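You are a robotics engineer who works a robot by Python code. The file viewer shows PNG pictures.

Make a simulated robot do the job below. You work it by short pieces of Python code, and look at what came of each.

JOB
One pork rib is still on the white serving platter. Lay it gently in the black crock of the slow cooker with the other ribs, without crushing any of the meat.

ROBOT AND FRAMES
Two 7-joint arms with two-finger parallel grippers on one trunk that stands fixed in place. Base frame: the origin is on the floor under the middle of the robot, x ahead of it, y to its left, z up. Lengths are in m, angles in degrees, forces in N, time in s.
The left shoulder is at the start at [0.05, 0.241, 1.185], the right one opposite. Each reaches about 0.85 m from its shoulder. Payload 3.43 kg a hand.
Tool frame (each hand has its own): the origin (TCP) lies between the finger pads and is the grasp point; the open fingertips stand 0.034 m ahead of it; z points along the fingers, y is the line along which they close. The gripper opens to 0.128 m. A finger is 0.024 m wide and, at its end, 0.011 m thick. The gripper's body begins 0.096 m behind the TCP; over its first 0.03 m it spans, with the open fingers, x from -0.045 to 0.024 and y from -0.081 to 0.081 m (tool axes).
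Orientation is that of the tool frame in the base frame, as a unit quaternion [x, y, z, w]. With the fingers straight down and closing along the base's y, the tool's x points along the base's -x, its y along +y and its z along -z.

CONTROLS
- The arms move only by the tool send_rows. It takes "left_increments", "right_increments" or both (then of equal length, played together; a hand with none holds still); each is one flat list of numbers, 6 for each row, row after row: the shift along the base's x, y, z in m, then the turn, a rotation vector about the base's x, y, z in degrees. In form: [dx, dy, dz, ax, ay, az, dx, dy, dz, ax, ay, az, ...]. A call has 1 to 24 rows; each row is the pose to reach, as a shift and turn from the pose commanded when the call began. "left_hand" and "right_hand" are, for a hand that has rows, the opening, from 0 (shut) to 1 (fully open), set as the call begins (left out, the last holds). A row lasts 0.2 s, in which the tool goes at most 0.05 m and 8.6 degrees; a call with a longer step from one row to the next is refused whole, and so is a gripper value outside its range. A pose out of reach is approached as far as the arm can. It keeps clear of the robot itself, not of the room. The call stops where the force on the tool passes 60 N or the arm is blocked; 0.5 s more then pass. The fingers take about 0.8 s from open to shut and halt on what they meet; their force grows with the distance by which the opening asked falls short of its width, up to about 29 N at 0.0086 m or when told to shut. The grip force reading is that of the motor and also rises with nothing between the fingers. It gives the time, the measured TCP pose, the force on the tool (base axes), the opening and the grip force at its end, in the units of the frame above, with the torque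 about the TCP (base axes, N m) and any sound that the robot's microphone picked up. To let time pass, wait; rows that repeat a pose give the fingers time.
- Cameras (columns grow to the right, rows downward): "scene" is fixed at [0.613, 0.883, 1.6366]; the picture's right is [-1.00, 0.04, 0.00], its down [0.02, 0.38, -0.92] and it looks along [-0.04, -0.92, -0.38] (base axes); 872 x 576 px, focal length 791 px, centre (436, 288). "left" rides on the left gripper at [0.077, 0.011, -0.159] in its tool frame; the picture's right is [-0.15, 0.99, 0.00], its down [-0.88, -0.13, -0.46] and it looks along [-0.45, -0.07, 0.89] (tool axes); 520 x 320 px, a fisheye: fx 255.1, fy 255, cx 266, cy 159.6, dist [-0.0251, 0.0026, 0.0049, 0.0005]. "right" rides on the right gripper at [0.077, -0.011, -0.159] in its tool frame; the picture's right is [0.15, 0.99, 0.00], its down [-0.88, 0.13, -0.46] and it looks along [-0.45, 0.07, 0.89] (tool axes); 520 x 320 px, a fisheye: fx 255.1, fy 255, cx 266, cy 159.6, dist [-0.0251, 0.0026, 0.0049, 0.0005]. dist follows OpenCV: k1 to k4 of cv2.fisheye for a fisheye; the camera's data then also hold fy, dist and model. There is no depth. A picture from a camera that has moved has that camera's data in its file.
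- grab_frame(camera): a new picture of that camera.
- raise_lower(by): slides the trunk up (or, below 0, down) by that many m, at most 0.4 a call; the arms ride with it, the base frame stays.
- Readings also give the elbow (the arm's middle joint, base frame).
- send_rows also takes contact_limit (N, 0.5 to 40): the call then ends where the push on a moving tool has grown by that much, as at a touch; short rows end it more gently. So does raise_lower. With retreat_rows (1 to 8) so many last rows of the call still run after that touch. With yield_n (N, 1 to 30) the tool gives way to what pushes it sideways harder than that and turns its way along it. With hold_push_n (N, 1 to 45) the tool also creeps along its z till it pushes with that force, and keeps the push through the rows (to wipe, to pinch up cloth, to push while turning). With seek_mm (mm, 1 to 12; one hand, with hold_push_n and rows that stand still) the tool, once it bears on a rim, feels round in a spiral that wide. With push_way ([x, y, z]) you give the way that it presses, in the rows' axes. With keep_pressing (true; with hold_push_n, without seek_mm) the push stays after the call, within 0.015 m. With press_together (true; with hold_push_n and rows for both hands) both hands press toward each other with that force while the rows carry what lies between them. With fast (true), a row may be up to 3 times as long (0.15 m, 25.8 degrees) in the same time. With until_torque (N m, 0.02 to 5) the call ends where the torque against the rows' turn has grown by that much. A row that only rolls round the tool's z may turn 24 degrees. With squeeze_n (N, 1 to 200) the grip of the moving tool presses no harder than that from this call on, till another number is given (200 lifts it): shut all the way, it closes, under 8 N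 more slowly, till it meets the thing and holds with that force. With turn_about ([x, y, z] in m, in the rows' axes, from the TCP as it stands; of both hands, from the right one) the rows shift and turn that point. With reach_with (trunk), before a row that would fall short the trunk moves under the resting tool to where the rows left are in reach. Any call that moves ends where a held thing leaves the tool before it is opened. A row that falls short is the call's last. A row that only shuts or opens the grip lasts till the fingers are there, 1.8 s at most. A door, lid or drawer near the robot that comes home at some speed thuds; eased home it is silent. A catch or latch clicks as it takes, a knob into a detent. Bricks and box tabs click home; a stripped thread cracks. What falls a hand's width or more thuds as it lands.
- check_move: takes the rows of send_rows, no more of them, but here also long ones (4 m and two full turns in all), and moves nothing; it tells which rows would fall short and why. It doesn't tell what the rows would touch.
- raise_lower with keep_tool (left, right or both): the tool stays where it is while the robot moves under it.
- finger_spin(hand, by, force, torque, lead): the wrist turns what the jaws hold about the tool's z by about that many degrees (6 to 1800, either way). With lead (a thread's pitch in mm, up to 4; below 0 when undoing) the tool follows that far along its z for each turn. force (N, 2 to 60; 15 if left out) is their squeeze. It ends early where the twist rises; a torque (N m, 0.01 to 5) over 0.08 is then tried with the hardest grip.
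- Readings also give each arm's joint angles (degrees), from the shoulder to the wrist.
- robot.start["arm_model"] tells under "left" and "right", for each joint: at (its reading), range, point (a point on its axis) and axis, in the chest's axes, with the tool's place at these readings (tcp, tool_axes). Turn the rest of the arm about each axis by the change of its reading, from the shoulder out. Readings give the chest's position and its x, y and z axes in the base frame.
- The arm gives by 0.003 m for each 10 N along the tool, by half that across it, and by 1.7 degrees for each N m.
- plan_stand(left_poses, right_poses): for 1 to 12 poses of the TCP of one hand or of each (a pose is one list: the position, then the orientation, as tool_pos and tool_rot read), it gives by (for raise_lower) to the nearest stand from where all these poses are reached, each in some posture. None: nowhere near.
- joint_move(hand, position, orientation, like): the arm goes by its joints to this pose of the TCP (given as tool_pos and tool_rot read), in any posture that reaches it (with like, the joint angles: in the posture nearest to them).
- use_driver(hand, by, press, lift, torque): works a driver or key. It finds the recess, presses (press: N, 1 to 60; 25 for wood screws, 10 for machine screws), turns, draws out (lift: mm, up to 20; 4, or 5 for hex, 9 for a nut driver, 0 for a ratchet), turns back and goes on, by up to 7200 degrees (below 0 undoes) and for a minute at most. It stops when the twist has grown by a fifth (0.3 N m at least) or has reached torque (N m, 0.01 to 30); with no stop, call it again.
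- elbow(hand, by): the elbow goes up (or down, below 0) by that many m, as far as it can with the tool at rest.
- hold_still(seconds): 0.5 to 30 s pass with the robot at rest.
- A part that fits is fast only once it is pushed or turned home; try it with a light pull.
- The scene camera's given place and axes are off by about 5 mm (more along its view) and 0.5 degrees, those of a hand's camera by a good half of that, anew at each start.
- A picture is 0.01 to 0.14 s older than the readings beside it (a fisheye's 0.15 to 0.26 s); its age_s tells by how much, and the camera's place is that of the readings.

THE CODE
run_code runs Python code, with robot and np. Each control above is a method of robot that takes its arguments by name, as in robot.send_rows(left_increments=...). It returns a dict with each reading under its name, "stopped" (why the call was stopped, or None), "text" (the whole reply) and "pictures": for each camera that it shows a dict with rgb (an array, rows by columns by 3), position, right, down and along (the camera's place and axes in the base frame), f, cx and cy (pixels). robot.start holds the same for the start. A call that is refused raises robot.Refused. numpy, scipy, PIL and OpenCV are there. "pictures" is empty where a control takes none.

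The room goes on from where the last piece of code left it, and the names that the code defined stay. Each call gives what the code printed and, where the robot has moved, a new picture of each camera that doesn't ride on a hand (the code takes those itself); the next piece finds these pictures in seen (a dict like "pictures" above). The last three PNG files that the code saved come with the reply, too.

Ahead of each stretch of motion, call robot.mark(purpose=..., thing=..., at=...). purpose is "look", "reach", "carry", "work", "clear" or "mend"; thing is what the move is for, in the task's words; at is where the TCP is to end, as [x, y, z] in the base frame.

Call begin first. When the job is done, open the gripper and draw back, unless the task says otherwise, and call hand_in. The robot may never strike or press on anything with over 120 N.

Request:
begin()

```text
The code runs in /workdir/runs/start0.
clock: 0.0
left_tool_pos: [0.3737, 0.0013, 1.3034]
left_tool_rot: [-0.001, 1.0, -0.001, 0.0]
left_wrist_force: [0.9, 1.1, 0.0]
left_moment: [-0.01, -0.02, 0.01]
left_grip_width: 0.128
left_finger_force: 0.2
left_joint angles: [133.4, 5.0, -82.8, 65.0, -52.0, 115.2, -108.3]
left_elbow: [0.2761, 0.247, 1.401]
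right_tool_pos: [0.2773, -0.2479, 1.3028]
right_tool_rot: [0.001, 1.0, 0.0, 0.0]
right_wrist_force: [-0.5, -0.4, -0.1]
right_moment: [0.0, 0.0, 0.01]
right_grip_width: 0.128
right_finger_force: 0.0
right_joint angles: [-4.4, 137.0, 51.0, 100.4, -31.2, 110.0, -133.5]
right_elbow: [0.0809, -0.4399, 1.4199]
trunk travel left (down, up): [-0.357, 0.044]
chest position: [0.0004, -0.0011, 1.1847]
chest axes: [[1.0, -0.0002, 0.0], [0.0002, 1.0, 0.0], [0.0, 0.0, 1.0]]
at 0 s; pictures: scene
```

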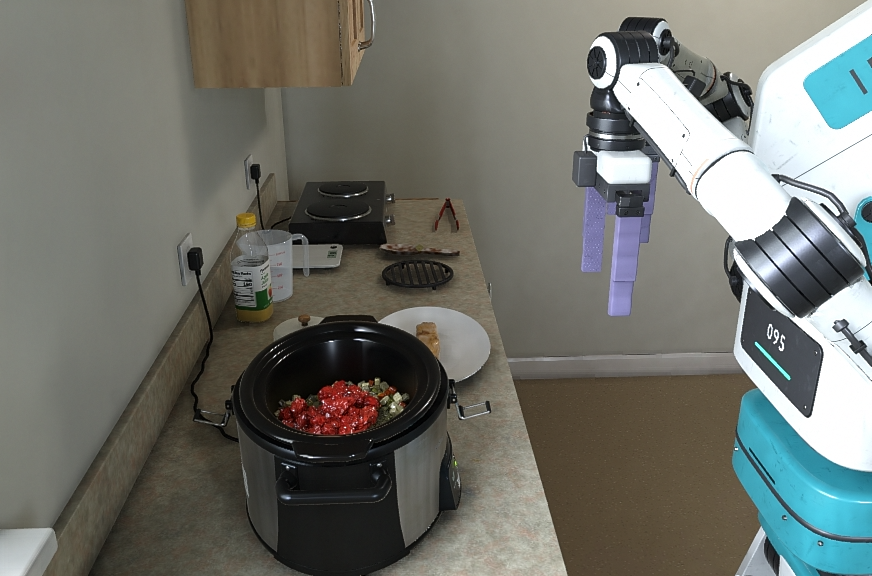

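```python
from PIL import Image
import json
print(robot.start.keys())
P={}
for c in ['scene','left','right']:
    r=robot.grab_frame(camera=c)
    p=r['pictures'][c]; P[c]=p
    print(c,{k:v for k,v in p.items() if k!='rgb'})
    im=Image.fromarray(p['rgb'])
    if c=='scene':
        im.crop((220,230,520,470)).resize((1200,960),Image.LANCZOS).save(c+'.png')
    else:
        im.resize((1040,640),Image.LANCZOS).save(c+'.png')
print(robot.start['arm_model'])
```

```text
dict_keys(['stopped', 'text', 'clock', 'left_tool_pos', 'left_tool_rot', 'left_wrist_force', 'left_moment', 'left_grip_width', 'left_finger_force', 'left_joint angles', 'left_elbow', 'right_tool_pos', 'right_tool_rot', 'right_wrist_force', 'right_moment', 'right_grip_width', 'right_finger_force', 'right_joint angles', 'right_elbow', 'trunk travel left (down, up)', 'chest position', 'chest axes', 'pictures', 'arm_model'])
scene {'position': array([0.613 , 0.883 , 1.6366]), 'right': array([-0.9992,  0.0399,  0.    ]), 'down': array([ 0.0152,  0.3818, -0.9241]), 'along': array([-0.0369, -0.9234, -0.3821]), 'f': 791.3, 'cx': 436.0, 'cy': 288.0, 'age_s': 0.105}
left {'position': array([0.2969, 0.0119, 1.4627]), 'right': array([ 0.1463,  0.9893, -0.0014]), 'down': array([ 0.88  , -0.1295,  0.4569]), 'along': array([ 0.4518, -0.0681, -0.8895]), 'f': 255.1, 'cx': 266.0, 'cy': 159.6, 'fy': 255.0, 'dist': array([-0.0251,  0.0026,  0.0049,  0.0005]), 'model': 'fisheye', 'age_s': 0.21}
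right {'position': array([ 0.2   , -0.2589,  1.462 ]), 'right': array([-1.461e-01,  9.893e-01,  7.000e-04]), 'down': array([0.881 , 0.1298, 0.455 ]), 'along': array([ 0.4501,  0.0671, -0.8905]), 'f': 255.1, 'cx': 266.0, 'cy': 159.6, 'fy': 255.0, 'dist': array([-0.0251,  0.0026,  0.0049,  0.0005]), 'model': 'fisheye', 'age_s': 0.223}
{'left': {'at': [133.4, 5.02, -82.79, 64.96, -52.04, 115.16, -108.33], 'range': [[-66.0, 170.0], [-23.0, 147.0], [-147.0, 147.0], [2.0, 144.0], [-164.0, 164.0], [-115.0, 115.0], [-172.0, 172.0]], 'point': [[0.05, 0.1767, 0.0], [0.05, 0.2411, 0.0], [0.1173, 0.2493, 0.0636], [0.2739, 0.2485, 0.2152], [0.3146, 0.1761, 0.2672], [0.3729, 0.001, 0.3542], [0.3729, 0.0009, 0.2992]], 'axis': [[0.0, -1.0, 0.0], [-0.687, 0.0, 0.7266], [-0.7238, -0.0875, -0.6844], [0.6896, -0.125, -0.7133], [-0.2854, 0.8583, -0.4263], [0.9489, 0.3155, -0.0002], [-0.0002, 0.0013, 1.0]], 'slides': [False, False, False, False, False, False, False], 'tcp': [0.3729, 0.0007, 0.1182], 'tool_axes': [[-1.0, -0.0011, -0.0002], [-0.0011, 1.0, -0.0013], [0.0002, -0.0013, -1.0]]}, 'right': {'at': [-4.35, 136.96, 50.99, 100.41, -31.22, 109.96, -133.47], 'range': [[-66.0, 170.0], [-23.0, 147.0], [-147.0, 147.0], [2.0, 144.0], [-164.0, 164.0], [-115.0, 115.0], [-172.0, 172.0]], 'point': [[0.05, -0.1768, 0.0], [0.05, -0.2412, 0.0], [0.0552, -0.3046, 0.0678], [0.0805, -0.4414, 0.2355], [0.1461, -0.3873, 0.2844], [0.2781, -0.2482, 0.3541], [0.2781, -0.2482, 0.2991]], 'axis': [[0.0, -1.0, 0.0], [-0.9971, 0.0, 0.0759], [0.0554, -0.6825, 0.7288], [-0.7422, 0.4601, 0.4873], [0.6469, 0.6819, 0.3415], [-0.7255, 0.6882, 0.0001], [0.0, 0.0002, -1.0]], 'slides': [False, False, False, False, False, False, False], 'tcp': [0.2781, -0.2481, 0.1181], 'tool_axes': [[-1.0, 0.0003, 0.0], [0.0003, 1.0, 0.0002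], [0.0, 0.0002, -1.0]]}}
at 0 s; pictures: scene.png, left.png, right.png
```

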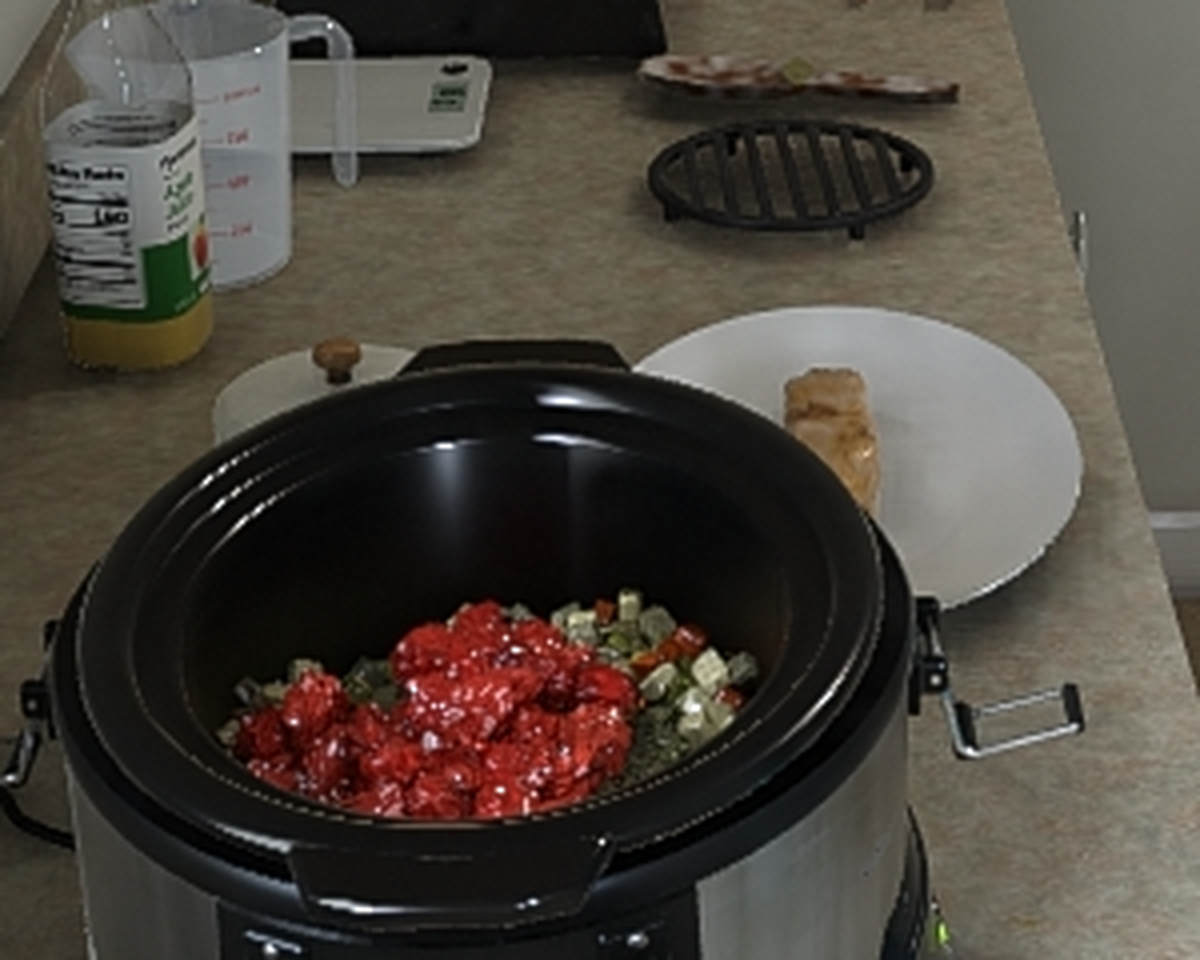

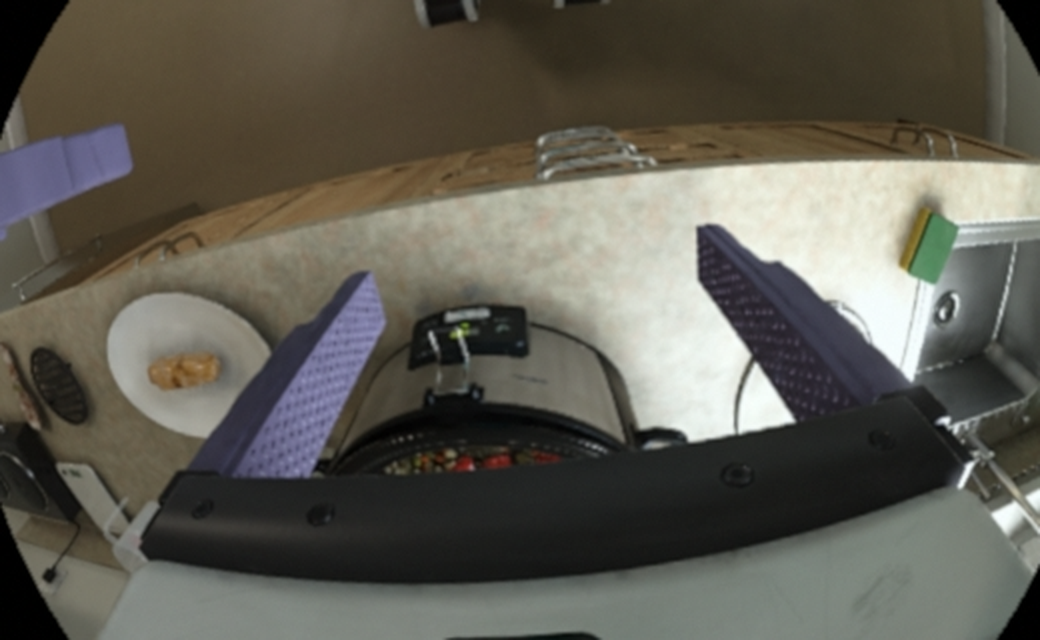

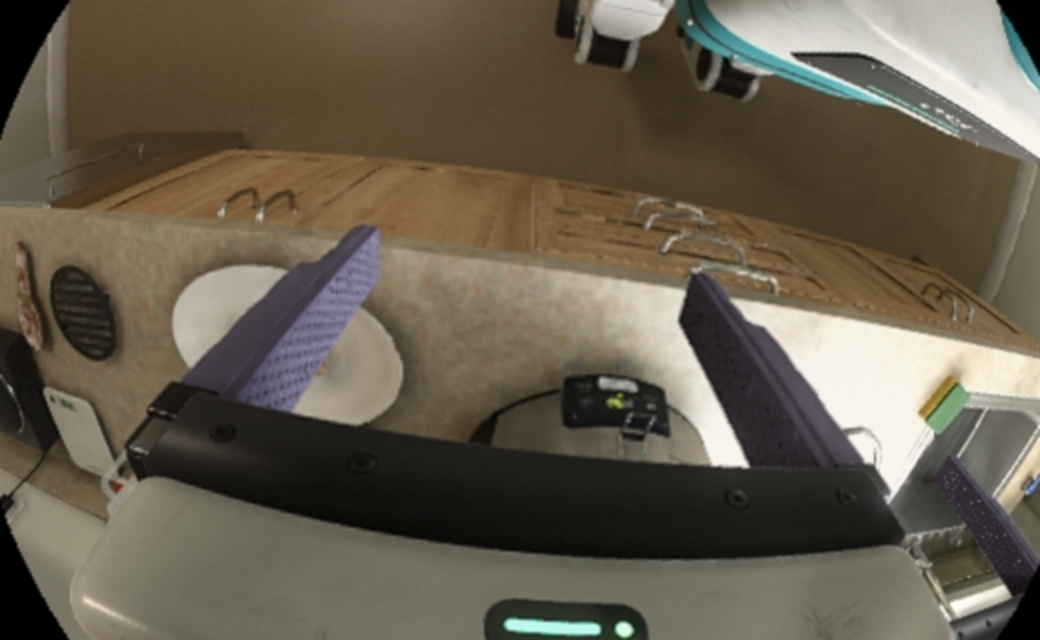

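```python
import cv2
from scipy.spatial.transform import Rotation as R
def ray(p,u,v):
    if p.get('model')=='fisheye':
        x=(u-p['cx'])/p['f']; y=(v-p['cy'])/p['fy']; td=np.hypot(x,y); k=p['dist']; t=td
        for _ in range(30):
            t=td/(1+k[0]*t**2+k[1]*t**4+k[2]*t**6+k[3]*t**8)
        d=np.array([np.sin(t)*x/max(td,1e-9),np.sin(t)*y/max(td,1e-9),np.cos(t)])
    else:
        d=np.array([(u-p['cx'])/p['f'],(v-p['cy'])/p['f'],1])
    w=d[0]*p['right']+d[1]*p['down']+d[2]*p['along']
    return np.array(p['position']),w/np.linalg.norm(w)
def proj(p,X):
    d=np.array(X)-p['position']; x,y,z=d@p['right'],d@p['down'],d@p['along']
    if p.get('model')=='fisheye':
        r=np.hypot(x,y); t=np.arctan2(r,z); k=p['dist']; td=t*(1+k[0]*t**2+k[1]*t**4+k[2]*t**6+k[3]*t**8)
        return np.array([p['cx']+p['f']*td*x/r,p['cy']+p['fy']*td*y/r])
    return np.array([p['cx']+p['f']*x/z,p['cy']+p['f']*y/z])
def tri(*rs):
    A=np.zeros((3,3));b=np.zeros(3)
    for o,d in rs:
        M=np.eye(3)-np.outer(d,d);A+=M;b+=M@o
    X=np.linalg.solve(A,b)
    return X,[round(float(np.linalg.norm(np.cross(X-o,d))),4) for o,d in rs]
def onz(r,z):
    o,d=r; return o+d*(z-o[2])/d[2]
np.set_printoptions(precision=4,suppress=True)
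S,L,Rr=P['scene'],P['left'],P['right']
print('rib far end',tri(ray(S,220+825/4,230+378/4),ray(L,151/2,374/2)))
print('trivet',tri(ray(S,220+790/4,230+172/4),ray(L,60/2,385/2),ray(Rr,83/2,312/2)))
print('latch',tri(ray(S,220+1075/4,230+707/4),ray(L,447/2,332/2),ray(Rr,640/2,416/2)))
def crop(p,box,s,name):
    im=Image.fromarray(p['rgb']).crop(box); im.resize((im.width*s,im.height*s),Image.BICUBIC).save(name)
crop(L,(40,130,160,230),9,'a.png')
crop(S,(370,295,500,395),9,'b.png')
crop(S,(265,360,425,450),7,'c.png')
```

```text
rib far end (array([ 0.5755, -0.652 ,  0.922 ]), [0.0052, 0.0052])
trivet (array([ 0.584 , -0.988 ,  0.9069]), [0.0027, 0.0083, 0.0062])
latch (array([ 0.5035, -0.0987,  1.0485]), [0.0064, 0.005, 0.0016])
at 0 s; pictures: a.png, b.png, c.png
```

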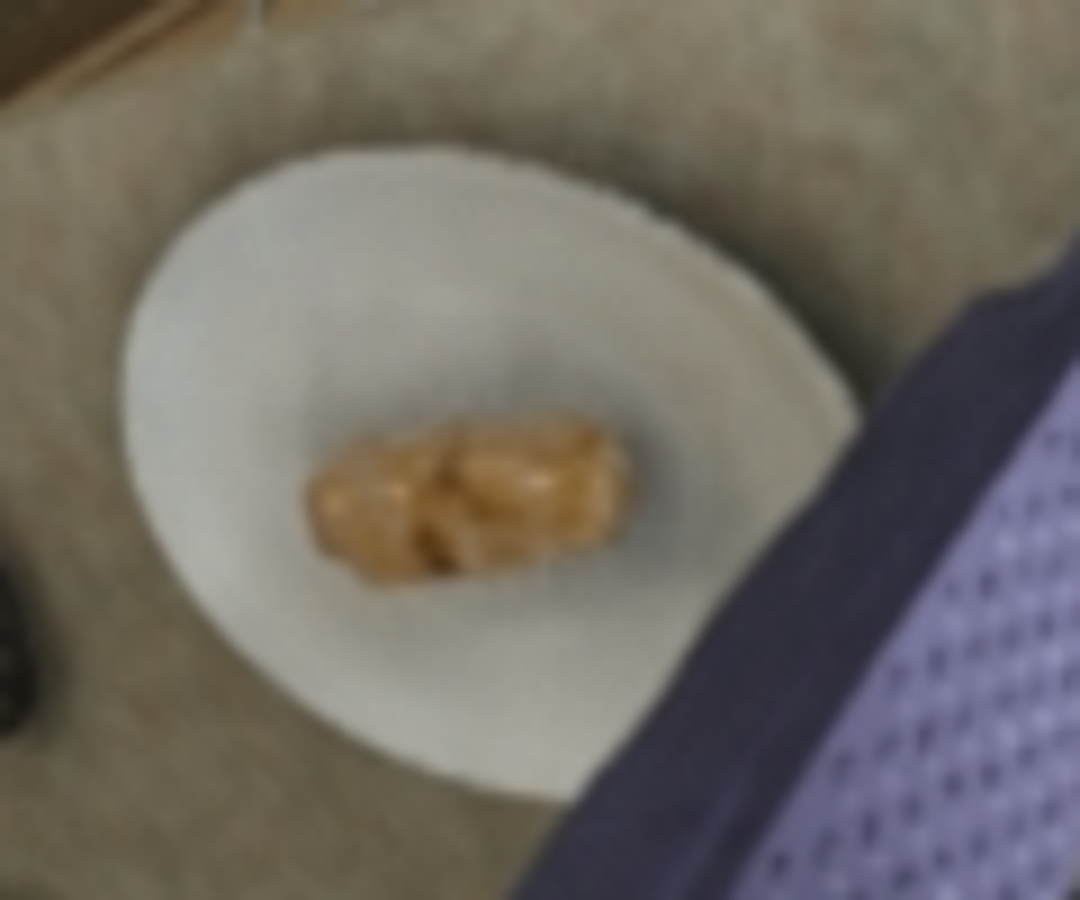

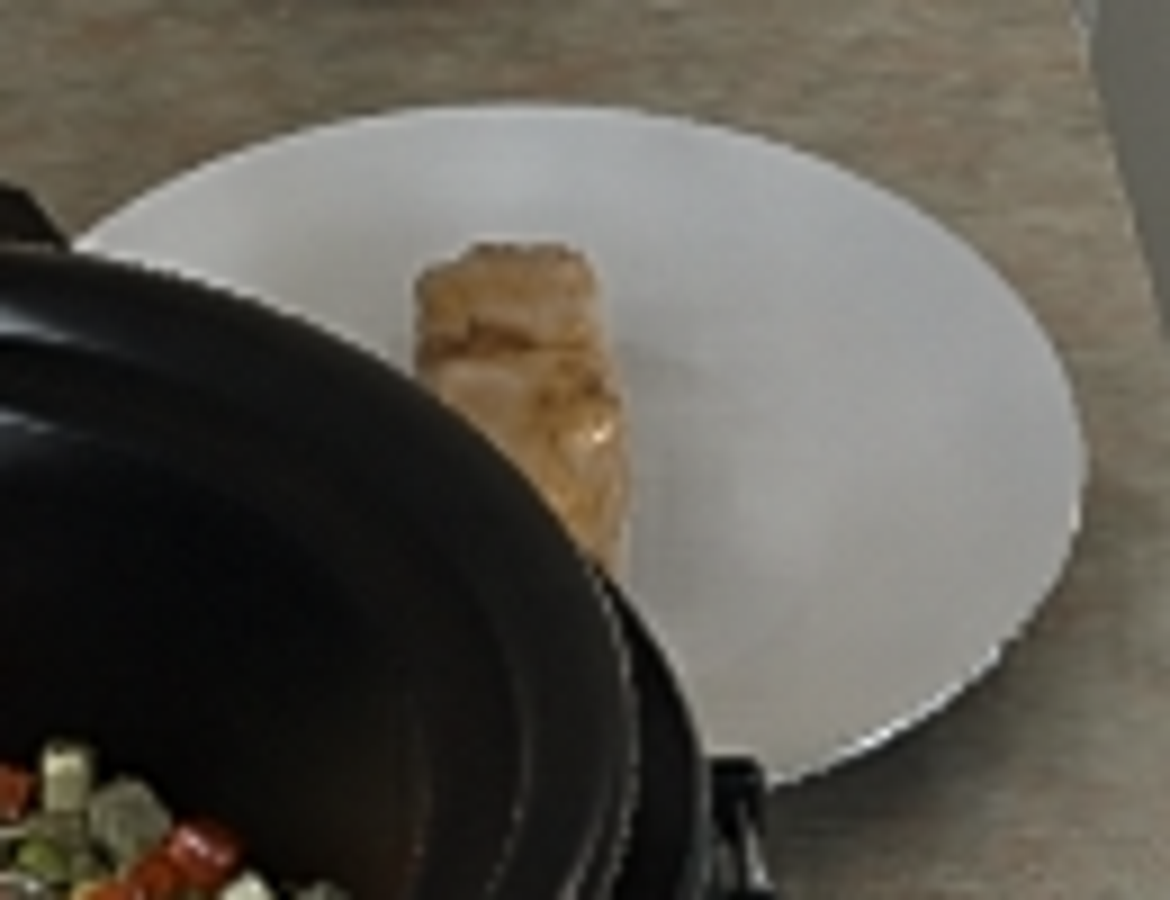

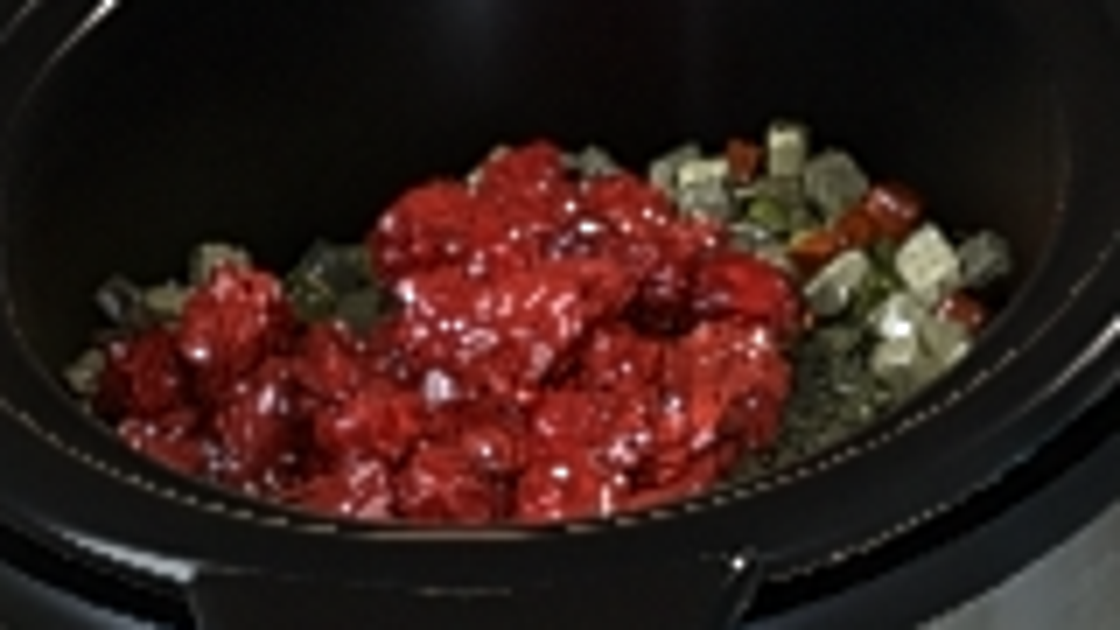

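```python
from scipy.optimize import least_squares
plS=[(370+u/9-.5,295+v/9-.5) for u,v in [(80,240),(200,168),(340,120),(520,103),(700,120),(880,190),(1020,300),(1087,460),(1050,590),(930,715),(790,780)]]
plL=[(40+u/9-.5,130+v/9-.5) for u,v in [(122,400),(160,265),(260,180),(400,146),(560,175),(740,270),(855,410),(150,530),(240,660),(400,765),(550,800)]]
plR=[(u/2-.5,v/2-.5) for u,v in [(173,320),(190,283),(240,265),(380,322),(402,368),(385,408),(345,425),(185,360)]]
def res(x):
    o=[]
    for p,pts in ((S,plS),(L,plL),(Rr,plR)):
        for u,v in pts:
            X=onz(ray(p,u,v),x[2]); o.append(np.hypot(*(X[:2]-x[:2]))-x[3])
    return o
s=least_squares(res,[.57,-.6,.91,.14]);print('plate',s.x,np.array(s.fun))
for z in (0.91,0.92,0.93):
    print(z,[onz(ray(L,40+u/9-.5,130+v/9-.5),z)[:2] for u,v in [(308,500),(380,583),(610,540),(600,425),(440,500)]])
    print(z,[onz(ray(S,370+u/9-.5,295+v/9-.5),z)[:2] for u,v in [(520,243),(417,285),(595,265),(628,430),(500,345)]])
print(tri(ray(S,370+470/9-.5,295+343/9-.5),ray(L,40+433/9-.5,130+545/9-.5)))
rim=[(220+u/4,230+v/4) for u,v in [(78,640),(110,540),(230,440),(400,375),(520,363),(640,372),(790,445),(880,560),(870,690),(780,780),(610,850),(290,845),(150,770)]]
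inner=[(220+u/4,230+v/4) for u,v in [(182,650),(220,560),(330,480),(520,440),(700,490),(800,600),(760,720),(640,790),(470,820),(300,795),(210,730)]]
for z in (1.06,1.08,1.10,1.12):
    a=np.array([onz(ray(S,u,v),z) for u,v in rim]); b=np.array([onz(ray(S,u,v),z) for u,v in inner])
    print(z,a.min(0),a.max(0),b.min(0),b.max(0), onz(ray(L,470/2,418/2),z))
def ortho(p,z,x0,x1,y0,y1,res=0.001):
    xs=np.arange(x1,x0,-res); ys=np.arange(y1,y0,-res)
    X,Y=np.meshgrid(xs,ys,indexing='ij'); d=np.stack([X,Y,np.full_like(X,z)],-1)-p['position']
    x,y,zz=d@p['right'],d@p['down'],d@p['along']
    if p.get('model')=='fisheye':
        r=np.hypot(x,y); t=np.arctan2(r,zz); k=p['dist']; td=t*(1+k[0]*t**2+k[1]*t**4+k[2]*t**6+k[3]*t**8)
        u=p['cx']+p['f']*td*x/r; v=p['cy']+p['fy']*td*y/r
    else:
        u=p['cx']+p['f']*x/zz; v=p['cy']+p['f']*y/zz
    im=cv2.remap(np.ascontiguousarray(p['rgb']),u.astype('f4'),v.astype('f4'),cv2.INTER_CUBIC)
    st=0.05
    for gx in np.arange(np.ceil(x0/st)*st,x1,st):
        i=int(round((x1-gx)/res)); cv2.putText(im,'%.2f'%gx,(0,i),0,.4,(0,255,255))
        for gy in np.arange(np.ceil(y0/st)*st,y1,st):
            j=int(round((y1-gy)/res)); cv2.circle(im,(j,i),1,(0,255,255),-1); cv2.putText(im,'%.2f'%gy,(j-15,12),0,.4,(0,255,255))
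    return im
Image.fromarray(np.vstack([ortho(p,1.09,.45,.9,-.35,.2) for p in (S,L)])).save('a.png')
```

```text
plate [ 0.5907 -0.5687  0.9201  0.1655] [-0.036  -0.0156  0.0025  0.0113  0.0109 -0.0039 -0.0175 -0.0187 -0.0077
  0.0099  0.0187  0.0298  0.0031 -0.0196 -0.024  -0.0147  0.0042  0.0103
  0.0415  0.0324 -0.003  -0.0339  0.0096 -0.003  -0.021   0.0202  0.0297
  0.0106 -0.0248 -0.001 ]
0.91 [array([ 0.5787, -0.678 ]), array([ 0.617 , -0.6601]), array([ 0.6089, -0.5294]), array([ 0.5651, -0.5098]), array([ 0.5855, -0.6044])]
0.91 [array([ 0.5695, -0.6827]), array([ 0.5948, -0.6599]), array([ 0.5518, -0.6694]), array([ 0.5478, -0.5801]), array([ 0.5758, -0.6261])]
0.92 [array([ 0.5736, -0.6656]), array([ 0.6112, -0.6479]), array([ 0.6033, -0.5196]), array([ 0.5602, -0.5004]), array([ 0.5803, -0.5932])]
0.92 [array([ 0.5701, -0.6612]), array([ 0.595 , -0.6386]), array([ 0.5526, -0.6481]), array([ 0.5487, -0.56  ]), array([ 0.5764, -0.6053])]
0.93 [array([ 0.5685, -0.6531]), array([ 0.6054, -0.6358]), array([ 0.5976, -0.5098]), array([ 0.5554, -0.491 ]), array([ 0.575 , -0.5821])]
0.93 [array([ 0.5707, -0.6396]), array([ 0.5953, -0.6174]), array([ 0.5535, -0.6267]), array([ 0.5496, -0.5398]), array([ 0.5769, -0.5845])]
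(array([ 0.5862, -0.5882,  0.9329]), [0.0045, 0.0045])
1.06 [ 0.5643 -0.3679  1.06  ] [0.8605 0.0096 1.06  ] [ 0.5954 -0.2923  1.06  ] [ 0.8193 -0.0098  1.06  ] [ 0.603 -0.097  1.06 ]
1.08 [ 0.566  -0.3245  1.08  ] [0.8519 0.0399 1.08  ] [ 0.596  -0.2516  1.08  ] [0.8122 0.0212 1.08  ] [ 0.5878 -0.0916  1.08  ]
1.1 [ 0.5677 -0.2811  1.1   ] [0.8433 0.0702 1.1   ] [ 0.5966 -0.2108  1.1   ] [0.805  0.0521 1.1   ] [ 0.5726 -0.0862  1.1   ]
1.12 [ 0.5694 -0.2378  1.12  ] [0.8347 0.1005 1.12  ] [ 0.5972 -0.17    1.12  ] [0.7979 0.0831 1.12  ] [ 0.5574 -0.0808  1.12  ]
at 0 s; pictures: a.png
```

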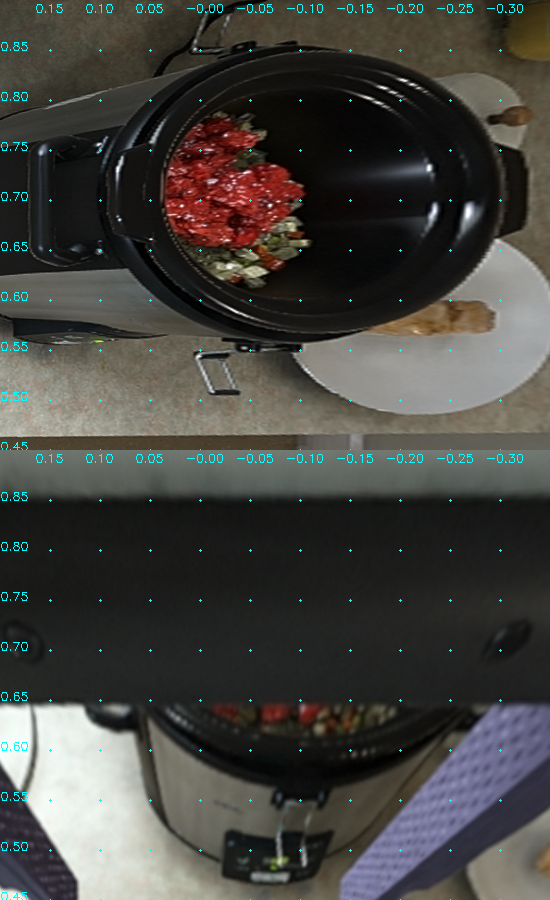

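```python
crop(L,(165,200,325,250),7,'a.png')
R0=R.from_quat([0,1,0,0])
def ori(yaw,tilt):
    # yaw about base z from start orientation; tilt>0 : fingers point toward tool +x (camera side up)
    return R.from_euler('z',yaw,degrees=True)*R0*R.from_euler('y',tilt,degrees=True)
st=robot.start
cur=dict(p=np.array(st['right_tool_pos']),r=R.from_quat(st['right_tool_rot']))
def rows(poses):
    o=[]
    for p,r in poses:
        o+=list(np.array(p)-cur['p'])+list((r*cur['r'].inv()).as_rotvec(degrees=True))
    return [float(a) for a in o]
for yaw,t in ((90,20),(-90,-20)):
    g=ori(yaw,t); c=ori(yaw+90,t)
    print(g.as_matrix())
    ps=[([.58,-.55,1.05],g),([.58,-.575,.93],g),([.58,-.52,1.17],g),([.69,-.10,1.17],c),([.70,-.10,1.03],c)]
    print(robot.check_move(right_increments=rows(ps))['text'])
# cabinet and wall
for u,v in [(90,575),(272,205),(566,575),(462,200)]:
    print(onz(ray(S,u,v),0.885))
for xw in (1.0,1.03,1.06):
    o,d=ray(S,195,87); X=o+d*(xw-o[0])/d[0]; print(X,onz(ray(S,350,86),X[2]))
```

```text
[[-0.     -1.     -0.    ]
 [-0.9397  0.     -0.342 ]
 [ 0.342   0.     -0.9397]]
right hand would fall short: row 1, 2, 3, 4, 5 (row 1: joint 6, 7 at its end (1 is at the shoulder); short by 0.333 m and 61.0 degrees; another posture of the arm reaches the last pose; with reach_with the robot looks for a place from which the rows are in reach)
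[[-0.      1.      0.    ]
 [ 0.9397  0.     -0.342 ]
 [-0.342   0.     -0.9397]]
right hand would fall short: row 2, 3, 4, 5 (row 2: joint 1, 2 at its end (1 is at the shoulder); short by 0.04 m and 0.0 degrees; another posture of the arm reaches the last pose; with reach_with the robot looks for a place from which the rows are in reach)
[1.0379 0.0422 0.885 ]
[ 1.0573 -1.6781  0.885 ]
[0.4081 0.0674 0.885 ]
[ 0.4208 -1.7123  0.885 ]
[ 1.     -0.6331  1.4202] [ 0.7134 -0.6344  1.4202]
[ 1.03   -0.7507  1.4034] [ 0.7212 -0.752   1.4034]
[ 1.06   -0.8682  1.3867] [ 0.7289 -0.8697  1.3867]
at 0 s; pictures: scene, a.png
```

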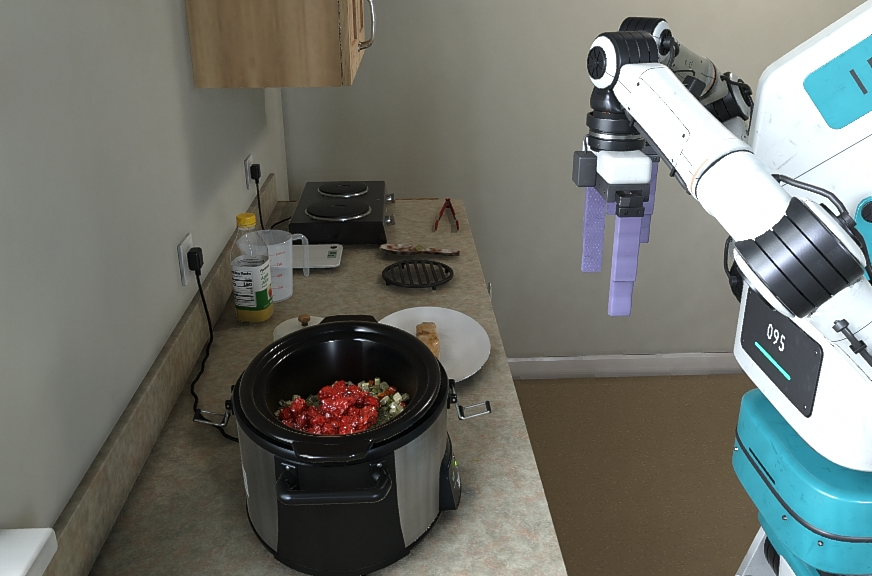

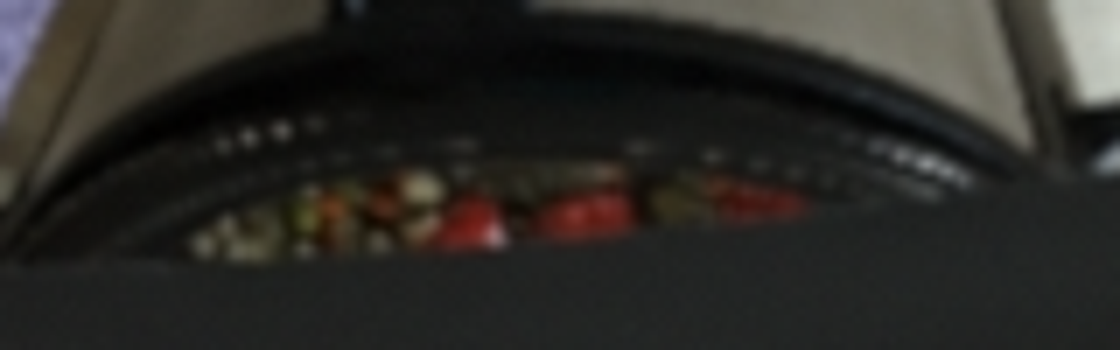

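```python
M=robot.start['arm_model']['right']
q0=np.array(M['at']); rng=np.array(M['range']); PT=np.array(M['point']); AX=np.array(M['axis']); AX/=np.linalg.norm(AX,axis=1)[:,None]
chest=np.array(st['chest position'])
def fk(q,dz=0):
    Rm=np.eye(3); t=np.zeros(3); pts=[]
    for i in range(7):
        pts.append(Rm@PT[i]+t)
        Ri=cv2.Rodrigues(AX[i]*np.radians(q[i]-q0[i]))[0]
        t=t+Rm@(PT[i]-Ri@PT[i]); Rm=Rm@Ri
    c=chest+[0,0,dz]
    return Rm@np.array(M['tcp'])+t+c, Rm@np.array(M['tool_axes']).T, np.array(pts)+c
def ik(p,r,qi,dz=0,w=1e-5):
    Rt=r.as_matrix()
    def f(q):
        a,b,_=fk(q,dz)
        return np.r_[a-p,0.3*cv2.Rodrigues(b@Rt.T)[0].ravel(),w*(q-qi)]
    s=least_squares(f,np.clip(qi,rng[:,0]+3.1,rng[:,1]-3.1),bounds=(rng[:,0]+3,rng[:,1]-3))
    return s.x,np.linalg.norm(s.fun[:6])
rs=np.random.default_rng(0)
np.set_printoptions(precision=3,suppress=True,linewidth=160)
for yaw,t in ((90,20),(-90,-20)):
    for p,r in (([.58,-.575,.93],ori(yaw,t)),([.70,-.10,1.03],ori(yaw+90,t))):
        print(yaw,t,p); out=[]
        for k in range(22):
            q,e=ik(np.array(p),r,q0 if k==0 else rs.uniform(rng[:,0],rng[:,1]))
            if e<1e-3: out.append((np.abs(q-q0).sum(),q))
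        for d,q in sorted(out,key=lambda a:a[0]): print('  ',q.round(0),fk(q)[2][3],round(d))
```

```text
90 20 [0.58, -0.575, 0.93]
   [  68.   16.   31.   40.  -40.  -94. -126.] [ 0.33  -0.339  1.09 ] 494
   [  85.    6.   86.   40.  -97.  -75. -133.] [ 0.355 -0.294  1.159] 567
   [  87.    6.   91.   40. -103.  -73. -133.] [ 0.356 -0.294  1.168] 579
   [  66.   34.  -21.   40.   14.  -98. -108.] [ 0.297 -0.41   1.097] 585
   [  69.   38.  -37.   40.   29.  -96. -103.] [ 0.29  -0.426  1.111] 618
   [ 74.  10.  54.  40. 115.  87.  48.] [ 0.344 -0.312  1.112] 621
   [  67.   36.  -26.   40. -161.   98.   74.] [ 0.294 -0.415  1.101] 660
   [103.  14. 141.  40.  19.  59.  60.] [ 0.344 -0.329  1.237] 676
   [ 103.   14.  141.   40. -161.  -59. -120.] [ 0.344 -0.328  1.237] 694
   [ 104.   38. -144.   40.  -67.   70.   86.] [ 0.298 -0.425  1.229] 758
   [ 104.   38. -144.   40.  -67.   70.   86.] [ 0.298 -0.425  1.229] 758
90 20 [0.7, -0.1, 1.03]
   [  83.   -1.  -44.   38. -142.   92.   26.] [ 0.359 -0.222  1.162] 672
   [ 97.   5. -90.  38. -97.  79.  34.] [ 0.359 -0.247  1.222] 702
   [ 98.   4. -95.  38. -93.  77.  34.] [ 0.358 -0.247  1.228] 705
   [100.   4. -99.  38. -89.  76.  34.] [ 0.357 -0.246  1.234] 708
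   [ 103.    3. -110.   38.  -78.   72.   34.] [ 0.354 -0.242  1.248] 716
   [  92.    4.  -77.   38.   70.  -83. -147.] [ 0.36  -0.245  1.203] 729
-90 -20 [0.58, -0.575, 0.93]
   [ 104.   15.  144.   40.   15.   59. -118.] [ 0.342 -0.332  1.24 ] 497
   [  85.   45.  -87.   40. -112.   86.  -94.] [ 0.283 -0.447  1.166] 525
   [ 104.   38. -144.   40.  -67.   70.  -94.] [ 0.298 -0.425  1.229] 578
   [ 70.  14.  39.  40. -49. -92.  52.] [ 0.335 -0.329  1.096] 674
   [ 73.  11.  51.  40. -61. -88.  49.] [ 0.343 -0.315  1.108] 675
   [ 65.  23.  12.  40. -20. -98.  60.] [ 0.317 -0.366  1.083] 696
   [ 65.  30.  -7.  40.   0. -99.  67.] [ 0.304 -0.393  1.088] 736
   [ 85.   6.  86.  40. -98. -75.  46.] [ 0.356 -0.294  1.159] 747
   [ 68.  37. -31.  40.  24. -97.  75.] [ 0.292 -0.421  1.106] 786
   [ 101.   11.  132.   40. -149.  -61.   57.] [ 0.349 -0.317  1.227] 851
   [  91.   45. -102.   40.   79.  -82.   87.] [ 0.285 -0.446  1.184] 923
   [  94.   44. -111.   40.   86.  -79.   87.] [ 0.287 -0.444  1.195] 942
   [  95.   44. -114.   40.   88.  -78.   88.] [ 0.287 -0.443  1.198] 947
   [ 102.   40. -136.   40.  106.  -72.   87.] [ 0.294 -0.431  1.221] 990
-90 -20 [0.7, -0.1, 1.03]
   [ 100.    4. -101.   38.  -86.   75. -146.] [ 0.357 -0.246  1.237] 555
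   [ 106.    2. -119.   38.  -69.   69. -147.] [ 0.352 -0.237  1.26 ] 569
   [ 108.    1. -127.   38.  -60.   67. -149.] [ 0.349 -0.231  1.269] 577
   [ 110.   -1. -134.   38.  -52.   65. -150.] [ 0.346 -0.224  1.277] 583
   [ 78. -20.  16.  38. -24. -95.   6.] [ 0.341 -0.142  1.144] 689
   [ 78. -17.   7.  38. -15. -96.   9.] [ 0.345 -0.154  1.141] 707
   [ 78. -12.  -8.  38.   1. -96.  14.] [ 0.35  -0.175  1.14 ] 739
   [ 81.  -4. -32.  38.  26. -94.  23.] [ 0.357 -0.208  1.151] 789
   [ 85.   1. -52.  38.  46. -90.  28.] [ 0.36  -0.23   1.171] 831
at 0 s; pictures: none, as the robot has not moved
```

```python
for yaw,t,likes in ((90,20,[[68,16,31,40,-40,-94,-126],[65,30,-7,40,0,-99,-113],[85,45,-87,40,-112,86,86],[75,43,-57,40,-135,90,80],[104,38,-140,40,-67,70,86]]),(-90,-20,[[85,45,-87,40,-112,86,-94],[104,38,-140,40,-67,70,-94]])):
    g=ori(yaw,t); p=np.array([.58,-.57,.935])-0.13*g.as_matrix()[:,2]
    for lk in likes:
        q,e=ik(p,g,np.array(lk,float))
        print(yaw,q.round(0),round(e,4))
        tr=[fk(q0+(q-q0)*s) for s in np.linspace(0,1,9)]
        ln=sum(np.linalg.norm(a[0]-b[0]) for a,b in zip(tr,tr[1:])); an=sum(np.degrees(np.linalg.norm(cv2.Rodrigues(a[1]@b[1].T)[0])) for a,b in zip(tr,tr[1:]))
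        print('  len',round(ln,2),'ang',round(an))
        for a in tr[1:]: print('    ',a[0],a[1][:,2],a[2][3])
```

```text
90 [  78.   12.   26.   47.  -45. -110. -129.] 0.0
  len 1.7 ang 331
     [ 0.35  -0.252  1.416] [ 0.519  0.558 -0.647] [ 0.046 -0.499  1.359]
     [ 0.359 -0.362  1.575] [0.751 0.647 0.132] [ 0.037 -0.537  1.282]
     [ 0.311 -0.569  1.654] [0.606 0.222 0.764] [ 0.058 -0.552  1.203]
     [ 0.272 -0.791  1.582] [ 0.309 -0.426  0.85 ] [ 0.106 -0.544  1.136]
     [ 0.307 -0.921  1.394] [ 0.127 -0.901  0.416] [ 0.172 -0.513  1.093]
     [ 0.413 -0.9    1.193] [ 0.118 -0.97  -0.212] [ 0.244 -0.461  1.08 ]
     [ 0.527 -0.745  1.071] [ 0.129 -0.696 -0.706] [ 0.307 -0.393  1.097]
     [ 0.58  -0.526  1.057] [-0.    -0.342 -0.94 ] [ 0.349 -0.313  1.138]
90 [  76.   15.   18.   47.  -35. -112. -126.] 0.0
  len 1.67 ang 330
     [ 0.351 -0.25   1.413] [ 0.502  0.566 -0.654] [ 0.046 -0.498  1.361]
     [ 0.368 -0.357  1.569] [0.744 0.659 0.114] [ 0.037 -0.536  1.286]
     [ 0.331 -0.562  1.649] [0.63  0.234 0.741] [ 0.056 -0.552  1.209]
     [ 0.3   -0.782  1.581] [ 0.365 -0.416  0.833] [ 0.101 -0.546  1.142]
     [ 0.336 -0.911  1.398] [ 0.197 -0.891  0.409] [ 0.165 -0.518  1.098]
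     [ 0.435 -0.891  1.199] [ 0.178 -0.961 -0.212] [ 0.236 -0.469  1.082]
     [ 0.537 -0.738  1.075] [ 0.16  -0.69  -0.706] [ 0.3   -0.405  1.095]
     [ 0.58  -0.526  1.057] [-0.    -0.342 -0.94 ] [ 0.344 -0.328  1.133]
90 [  96.   44.  -81.   47. -116.  103.   89.] 0.0
  len 0.72 ang 289
     [ 0.31  -0.359  1.317] [ 0.191  0.134 -0.973] [ 0.04  -0.489  1.373]
     [ 0.326 -0.467  1.288] [ 0.311  0.222 -0.924] [ 0.022 -0.524  1.313]
     [ 0.345 -0.544  1.218] [ 0.346  0.288 -0.893] [ 0.031 -0.545  1.25 ]
     [ 0.38  -0.577  1.131] [ 0.303  0.334 -0.893] [ 0.066 -0.552  1.196]
     [ 0.427 -0.571  1.054] [ 0.201  0.328 -0.923] [ 0.12  -0.544  1.162]
     [ 0.479 -0.547  1.007] [ 0.08   0.224 -0.971] [ 0.182 -0.522  1.154]
     [ 0.531 -0.529  1.004] [-0.001 -0.007 -1.   ] [ 0.241 -0.487  1.173]
     [ 0.58  -0.526  1.057] [ 0.    -0.342 -0.94 ] [ 0.286 -0.442  1.214]
90 [  87.   41.  -57.   47. -135.  110.   84.] 0.0
  len 0.75 ang 284
     [ 0.312 -0.361  1.322] [ 0.215  0.101 -0.971] [ 0.043 -0.489  1.373]
     [ 0.328 -0.474  1.299] [ 0.346  0.152 -0.926] [ 0.027 -0.525  1.312]
     [ 0.344 -0.56   1.236] [ 0.385  0.188 -0.903] [ 0.036 -0.546  1.249]
     [ 0.374 -0.603  1.151] [ 0.346  0.217 -0.913] [ 0.07  -0.552  1.193]
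     [ 0.42  -0.606  1.072] [ 0.246  0.216 -0.945] [ 0.122 -0.543  1.154]
     [ 0.473 -0.583  1.022] [ 0.123  0.137 -0.983] [ 0.184 -0.519  1.139]
     [ 0.528 -0.552  1.014] [ 0.025 -0.052 -0.998] [ 0.245 -0.481  1.149]
     [ 0.58  -0.526  1.057] [ 0.    -0.342 -0.94 ] [ 0.296 -0.433  1.182]
90 [ 115.   40. -127.   47.  -82.   89.   91.] 0.0
  len 0.75 ang 302
     [ 0.308 -0.358  1.307] [ 0.155  0.216 -0.964] [ 0.034 -0.491  1.37 ]
     [ 0.327 -0.456  1.262] [ 0.265  0.385 -0.884] [ 0.016 -0.527  1.303]
     [ 0.357 -0.511  1.178] [ 0.29   0.509 -0.81 ] [ 0.031 -0.548  1.237]
     [ 0.401 -0.513  1.083] [ 0.226  0.58  -0.783] [ 0.076 -0.552  1.186]
     [ 0.45  -0.483  1.007] [ 0.101  0.561 -0.822] [ 0.138 -0.54   1.164]
     [ 0.495 -0.459  0.964] [-0.02   0.402 -0.915] [ 0.202 -0.513  1.174]
     [ 0.539 -0.472  0.973] [-0.062  0.084 -0.995] [ 0.253 -0.476  1.215]
     [ 0.58  -0.526  1.057] [-0.    -0.342 -0.94 ] [ 0.28  -0.43   1.278]
-90 [  97.   44.  -82.   47. -115.  103.  -91.] 0.0
  len 0.72 ang 138
     [ 0.31  -0.359  1.317] [ 0.189  0.135 -0.973] [ 0.039 -0.489  1.373]
     [ 0.326 -0.466  1.287] [ 0.309  0.225 -0.924] [ 0.022 -0.524  1.313]
     [ 0.345 -0.543  1.217] [ 0.345  0.293 -0.892] [ 0.031 -0.545  1.25 ]
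     [ 0.38  -0.575  1.13 ] [ 0.301  0.339 -0.891] [ 0.066 -0.552  1.196]
     [ 0.428 -0.569  1.053] [ 0.198  0.333 -0.922] [ 0.12  -0.544  1.162]
     [ 0.48  -0.546  1.006] [ 0.078  0.228 -0.97 ] [ 0.182 -0.522  1.155]
     [ 0.532 -0.527  1.004] [-0.002 -0.005 -1.   ] [ 0.241 -0.487  1.174]
     [ 0.58  -0.526  1.057] [ 0.    -0.342 -0.94 ] [ 0.286 -0.442  1.216]
-90 [ 115.   40. -127.   47.  -82.   89.  -89.] 0.0
  len 0.75 ang 157
     [ 0.308 -0.358  1.307] [ 0.155  0.216 -0.964] [ 0.034 -0.491  1.37 ]
     [ 0.327 -0.456  1.262] [ 0.264  0.385 -0.884] [ 0.016 -0.527  1.303]
     [ 0.357 -0.511  1.178] [ 0.289  0.509 -0.81 ] [ 0.031 -0.548  1.237]
     [ 0.401 -0.513  1.083] [ 0.225  0.58  -0.783] [ 0.076 -0.552  1.186]
     [ 0.45  -0.483  1.007] [ 0.101  0.561 -0.822] [ 0.138 -0.54   1.164]
     [ 0.495 -0.459  0.964] [-0.02   0.402 -0.915] [ 0.202 -0.513  1.174]
     [ 0.539 -0.472  0.973] [-0.062  0.084 -0.995] [ 0.253 -0.476  1.215]
     [ 0.58  -0.526  1.057] [-0.    -0.342 -0.94 ] [ 0.28  -0.43   1.278]
at 0 s; pictures: none, as the robot has not moved
```

```python
def upd(r):
    cur['p']=np.array(r['right_tool_pos']); cur['r']=R.from_quat(r['right_tool_rot'])
    print({k:r[k] for k in r if k.startswith('right') or k in('stopped','clock','chest position')})
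g=ori(-90,-22); p=np.array([.578,-.568,.935])-0.14*g.as_matrix()[:,2]
q,e=ik(p,g,np.array([92,43,-70,47,-124,105,-93.])); print(p,q,e)
robot.mark(purpose='reach',thing='pork rib',at=[float(a) for a in p])
r=robot.joint_move(hand='right',position=p.tolist(),orientation=g.as_quat().tolist(),like=q.tolist())
print(r['text']); upd(r)
H1=robot.grab_frame(camera='right')['pictures']['right']
crop(H1,(0,0,520,320),2,'a.png')
Image.fromarray(np.vstack([ortho(p_,0.925,.48,.68,-.72,-.42,0.0005) for p_ in (H1,L,S)])).save('b.png')
```

```text
[ 0.578 -0.516  1.065] [  94.134   43.473  -75.418   51.049 -121.659  106.778  -89.646] 2.3151039123374425e-07
clock: 4.1
left_tool_pos: [0.3737, 0.0014, 1.3034]
left_tool_rot: [-0.001, 1.0, -0.001, 0.0]
left_wrist_force: [0.3, -1.0, -0.2]
left_moment: [-0.01, 0.0, 0.0]
left_grip_width: 0.128
left_finger_force: 0.1
left_joint angles: [133.5, 5.2, -83.1, 65.3, -51.8, 114.8, -108.3]
left_elbow: [0.274, 0.2491, 1.4021]
right_tool_pos: [0.5773, -0.5151, 1.0654]
right_tool_rot: [0.695, 0.693, -0.136, 0.136]
right_wrist_force: [0.8, -1.0, 0.3]
right_moment: [0.03, -0.01, 0.02]
right_grip_width: 0.128
right_finger_force: 0.0
right_joint angles: [93.8, 43.5, -75.1, 51.1, -122.2, 106.7, -89.6]
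right_elbow: [0.2834, -0.4385, 1.2074]
trunk travel left (down, up): [-0.357, 0.044]
chest position: [0.0, -0.0, 1.1872]
chest axes: [[1.0, 0.0, 0.0001], [0.0, 1.0, 0.0], [-0.0001, 0.0, 1.0]]
{'stopped': None, 'clock': 4.1, 'right_tool_pos': [0.5773, -0.5151, 1.0654], 'right_tool_rot': [0.695, 0.693, -0.136, 0.136], 'right_wrist_force': [0.8, -1.0, 0.3], 'right_moment': [0.03, -0.01, 0.02], 'right_grip_width': 0.128, 'right_finger_force': 0.0, 'right_joint angles': [93.8, 43.5, -75.1, 51.1, -122.2, 106.7, -89.6], 'right_elbow': [0.2834, -0.4385, 1.2074], 'chest position': [0.0, -0.0, 1.1872]}
at 4 s; pictures: scene, a.png, b.png
```

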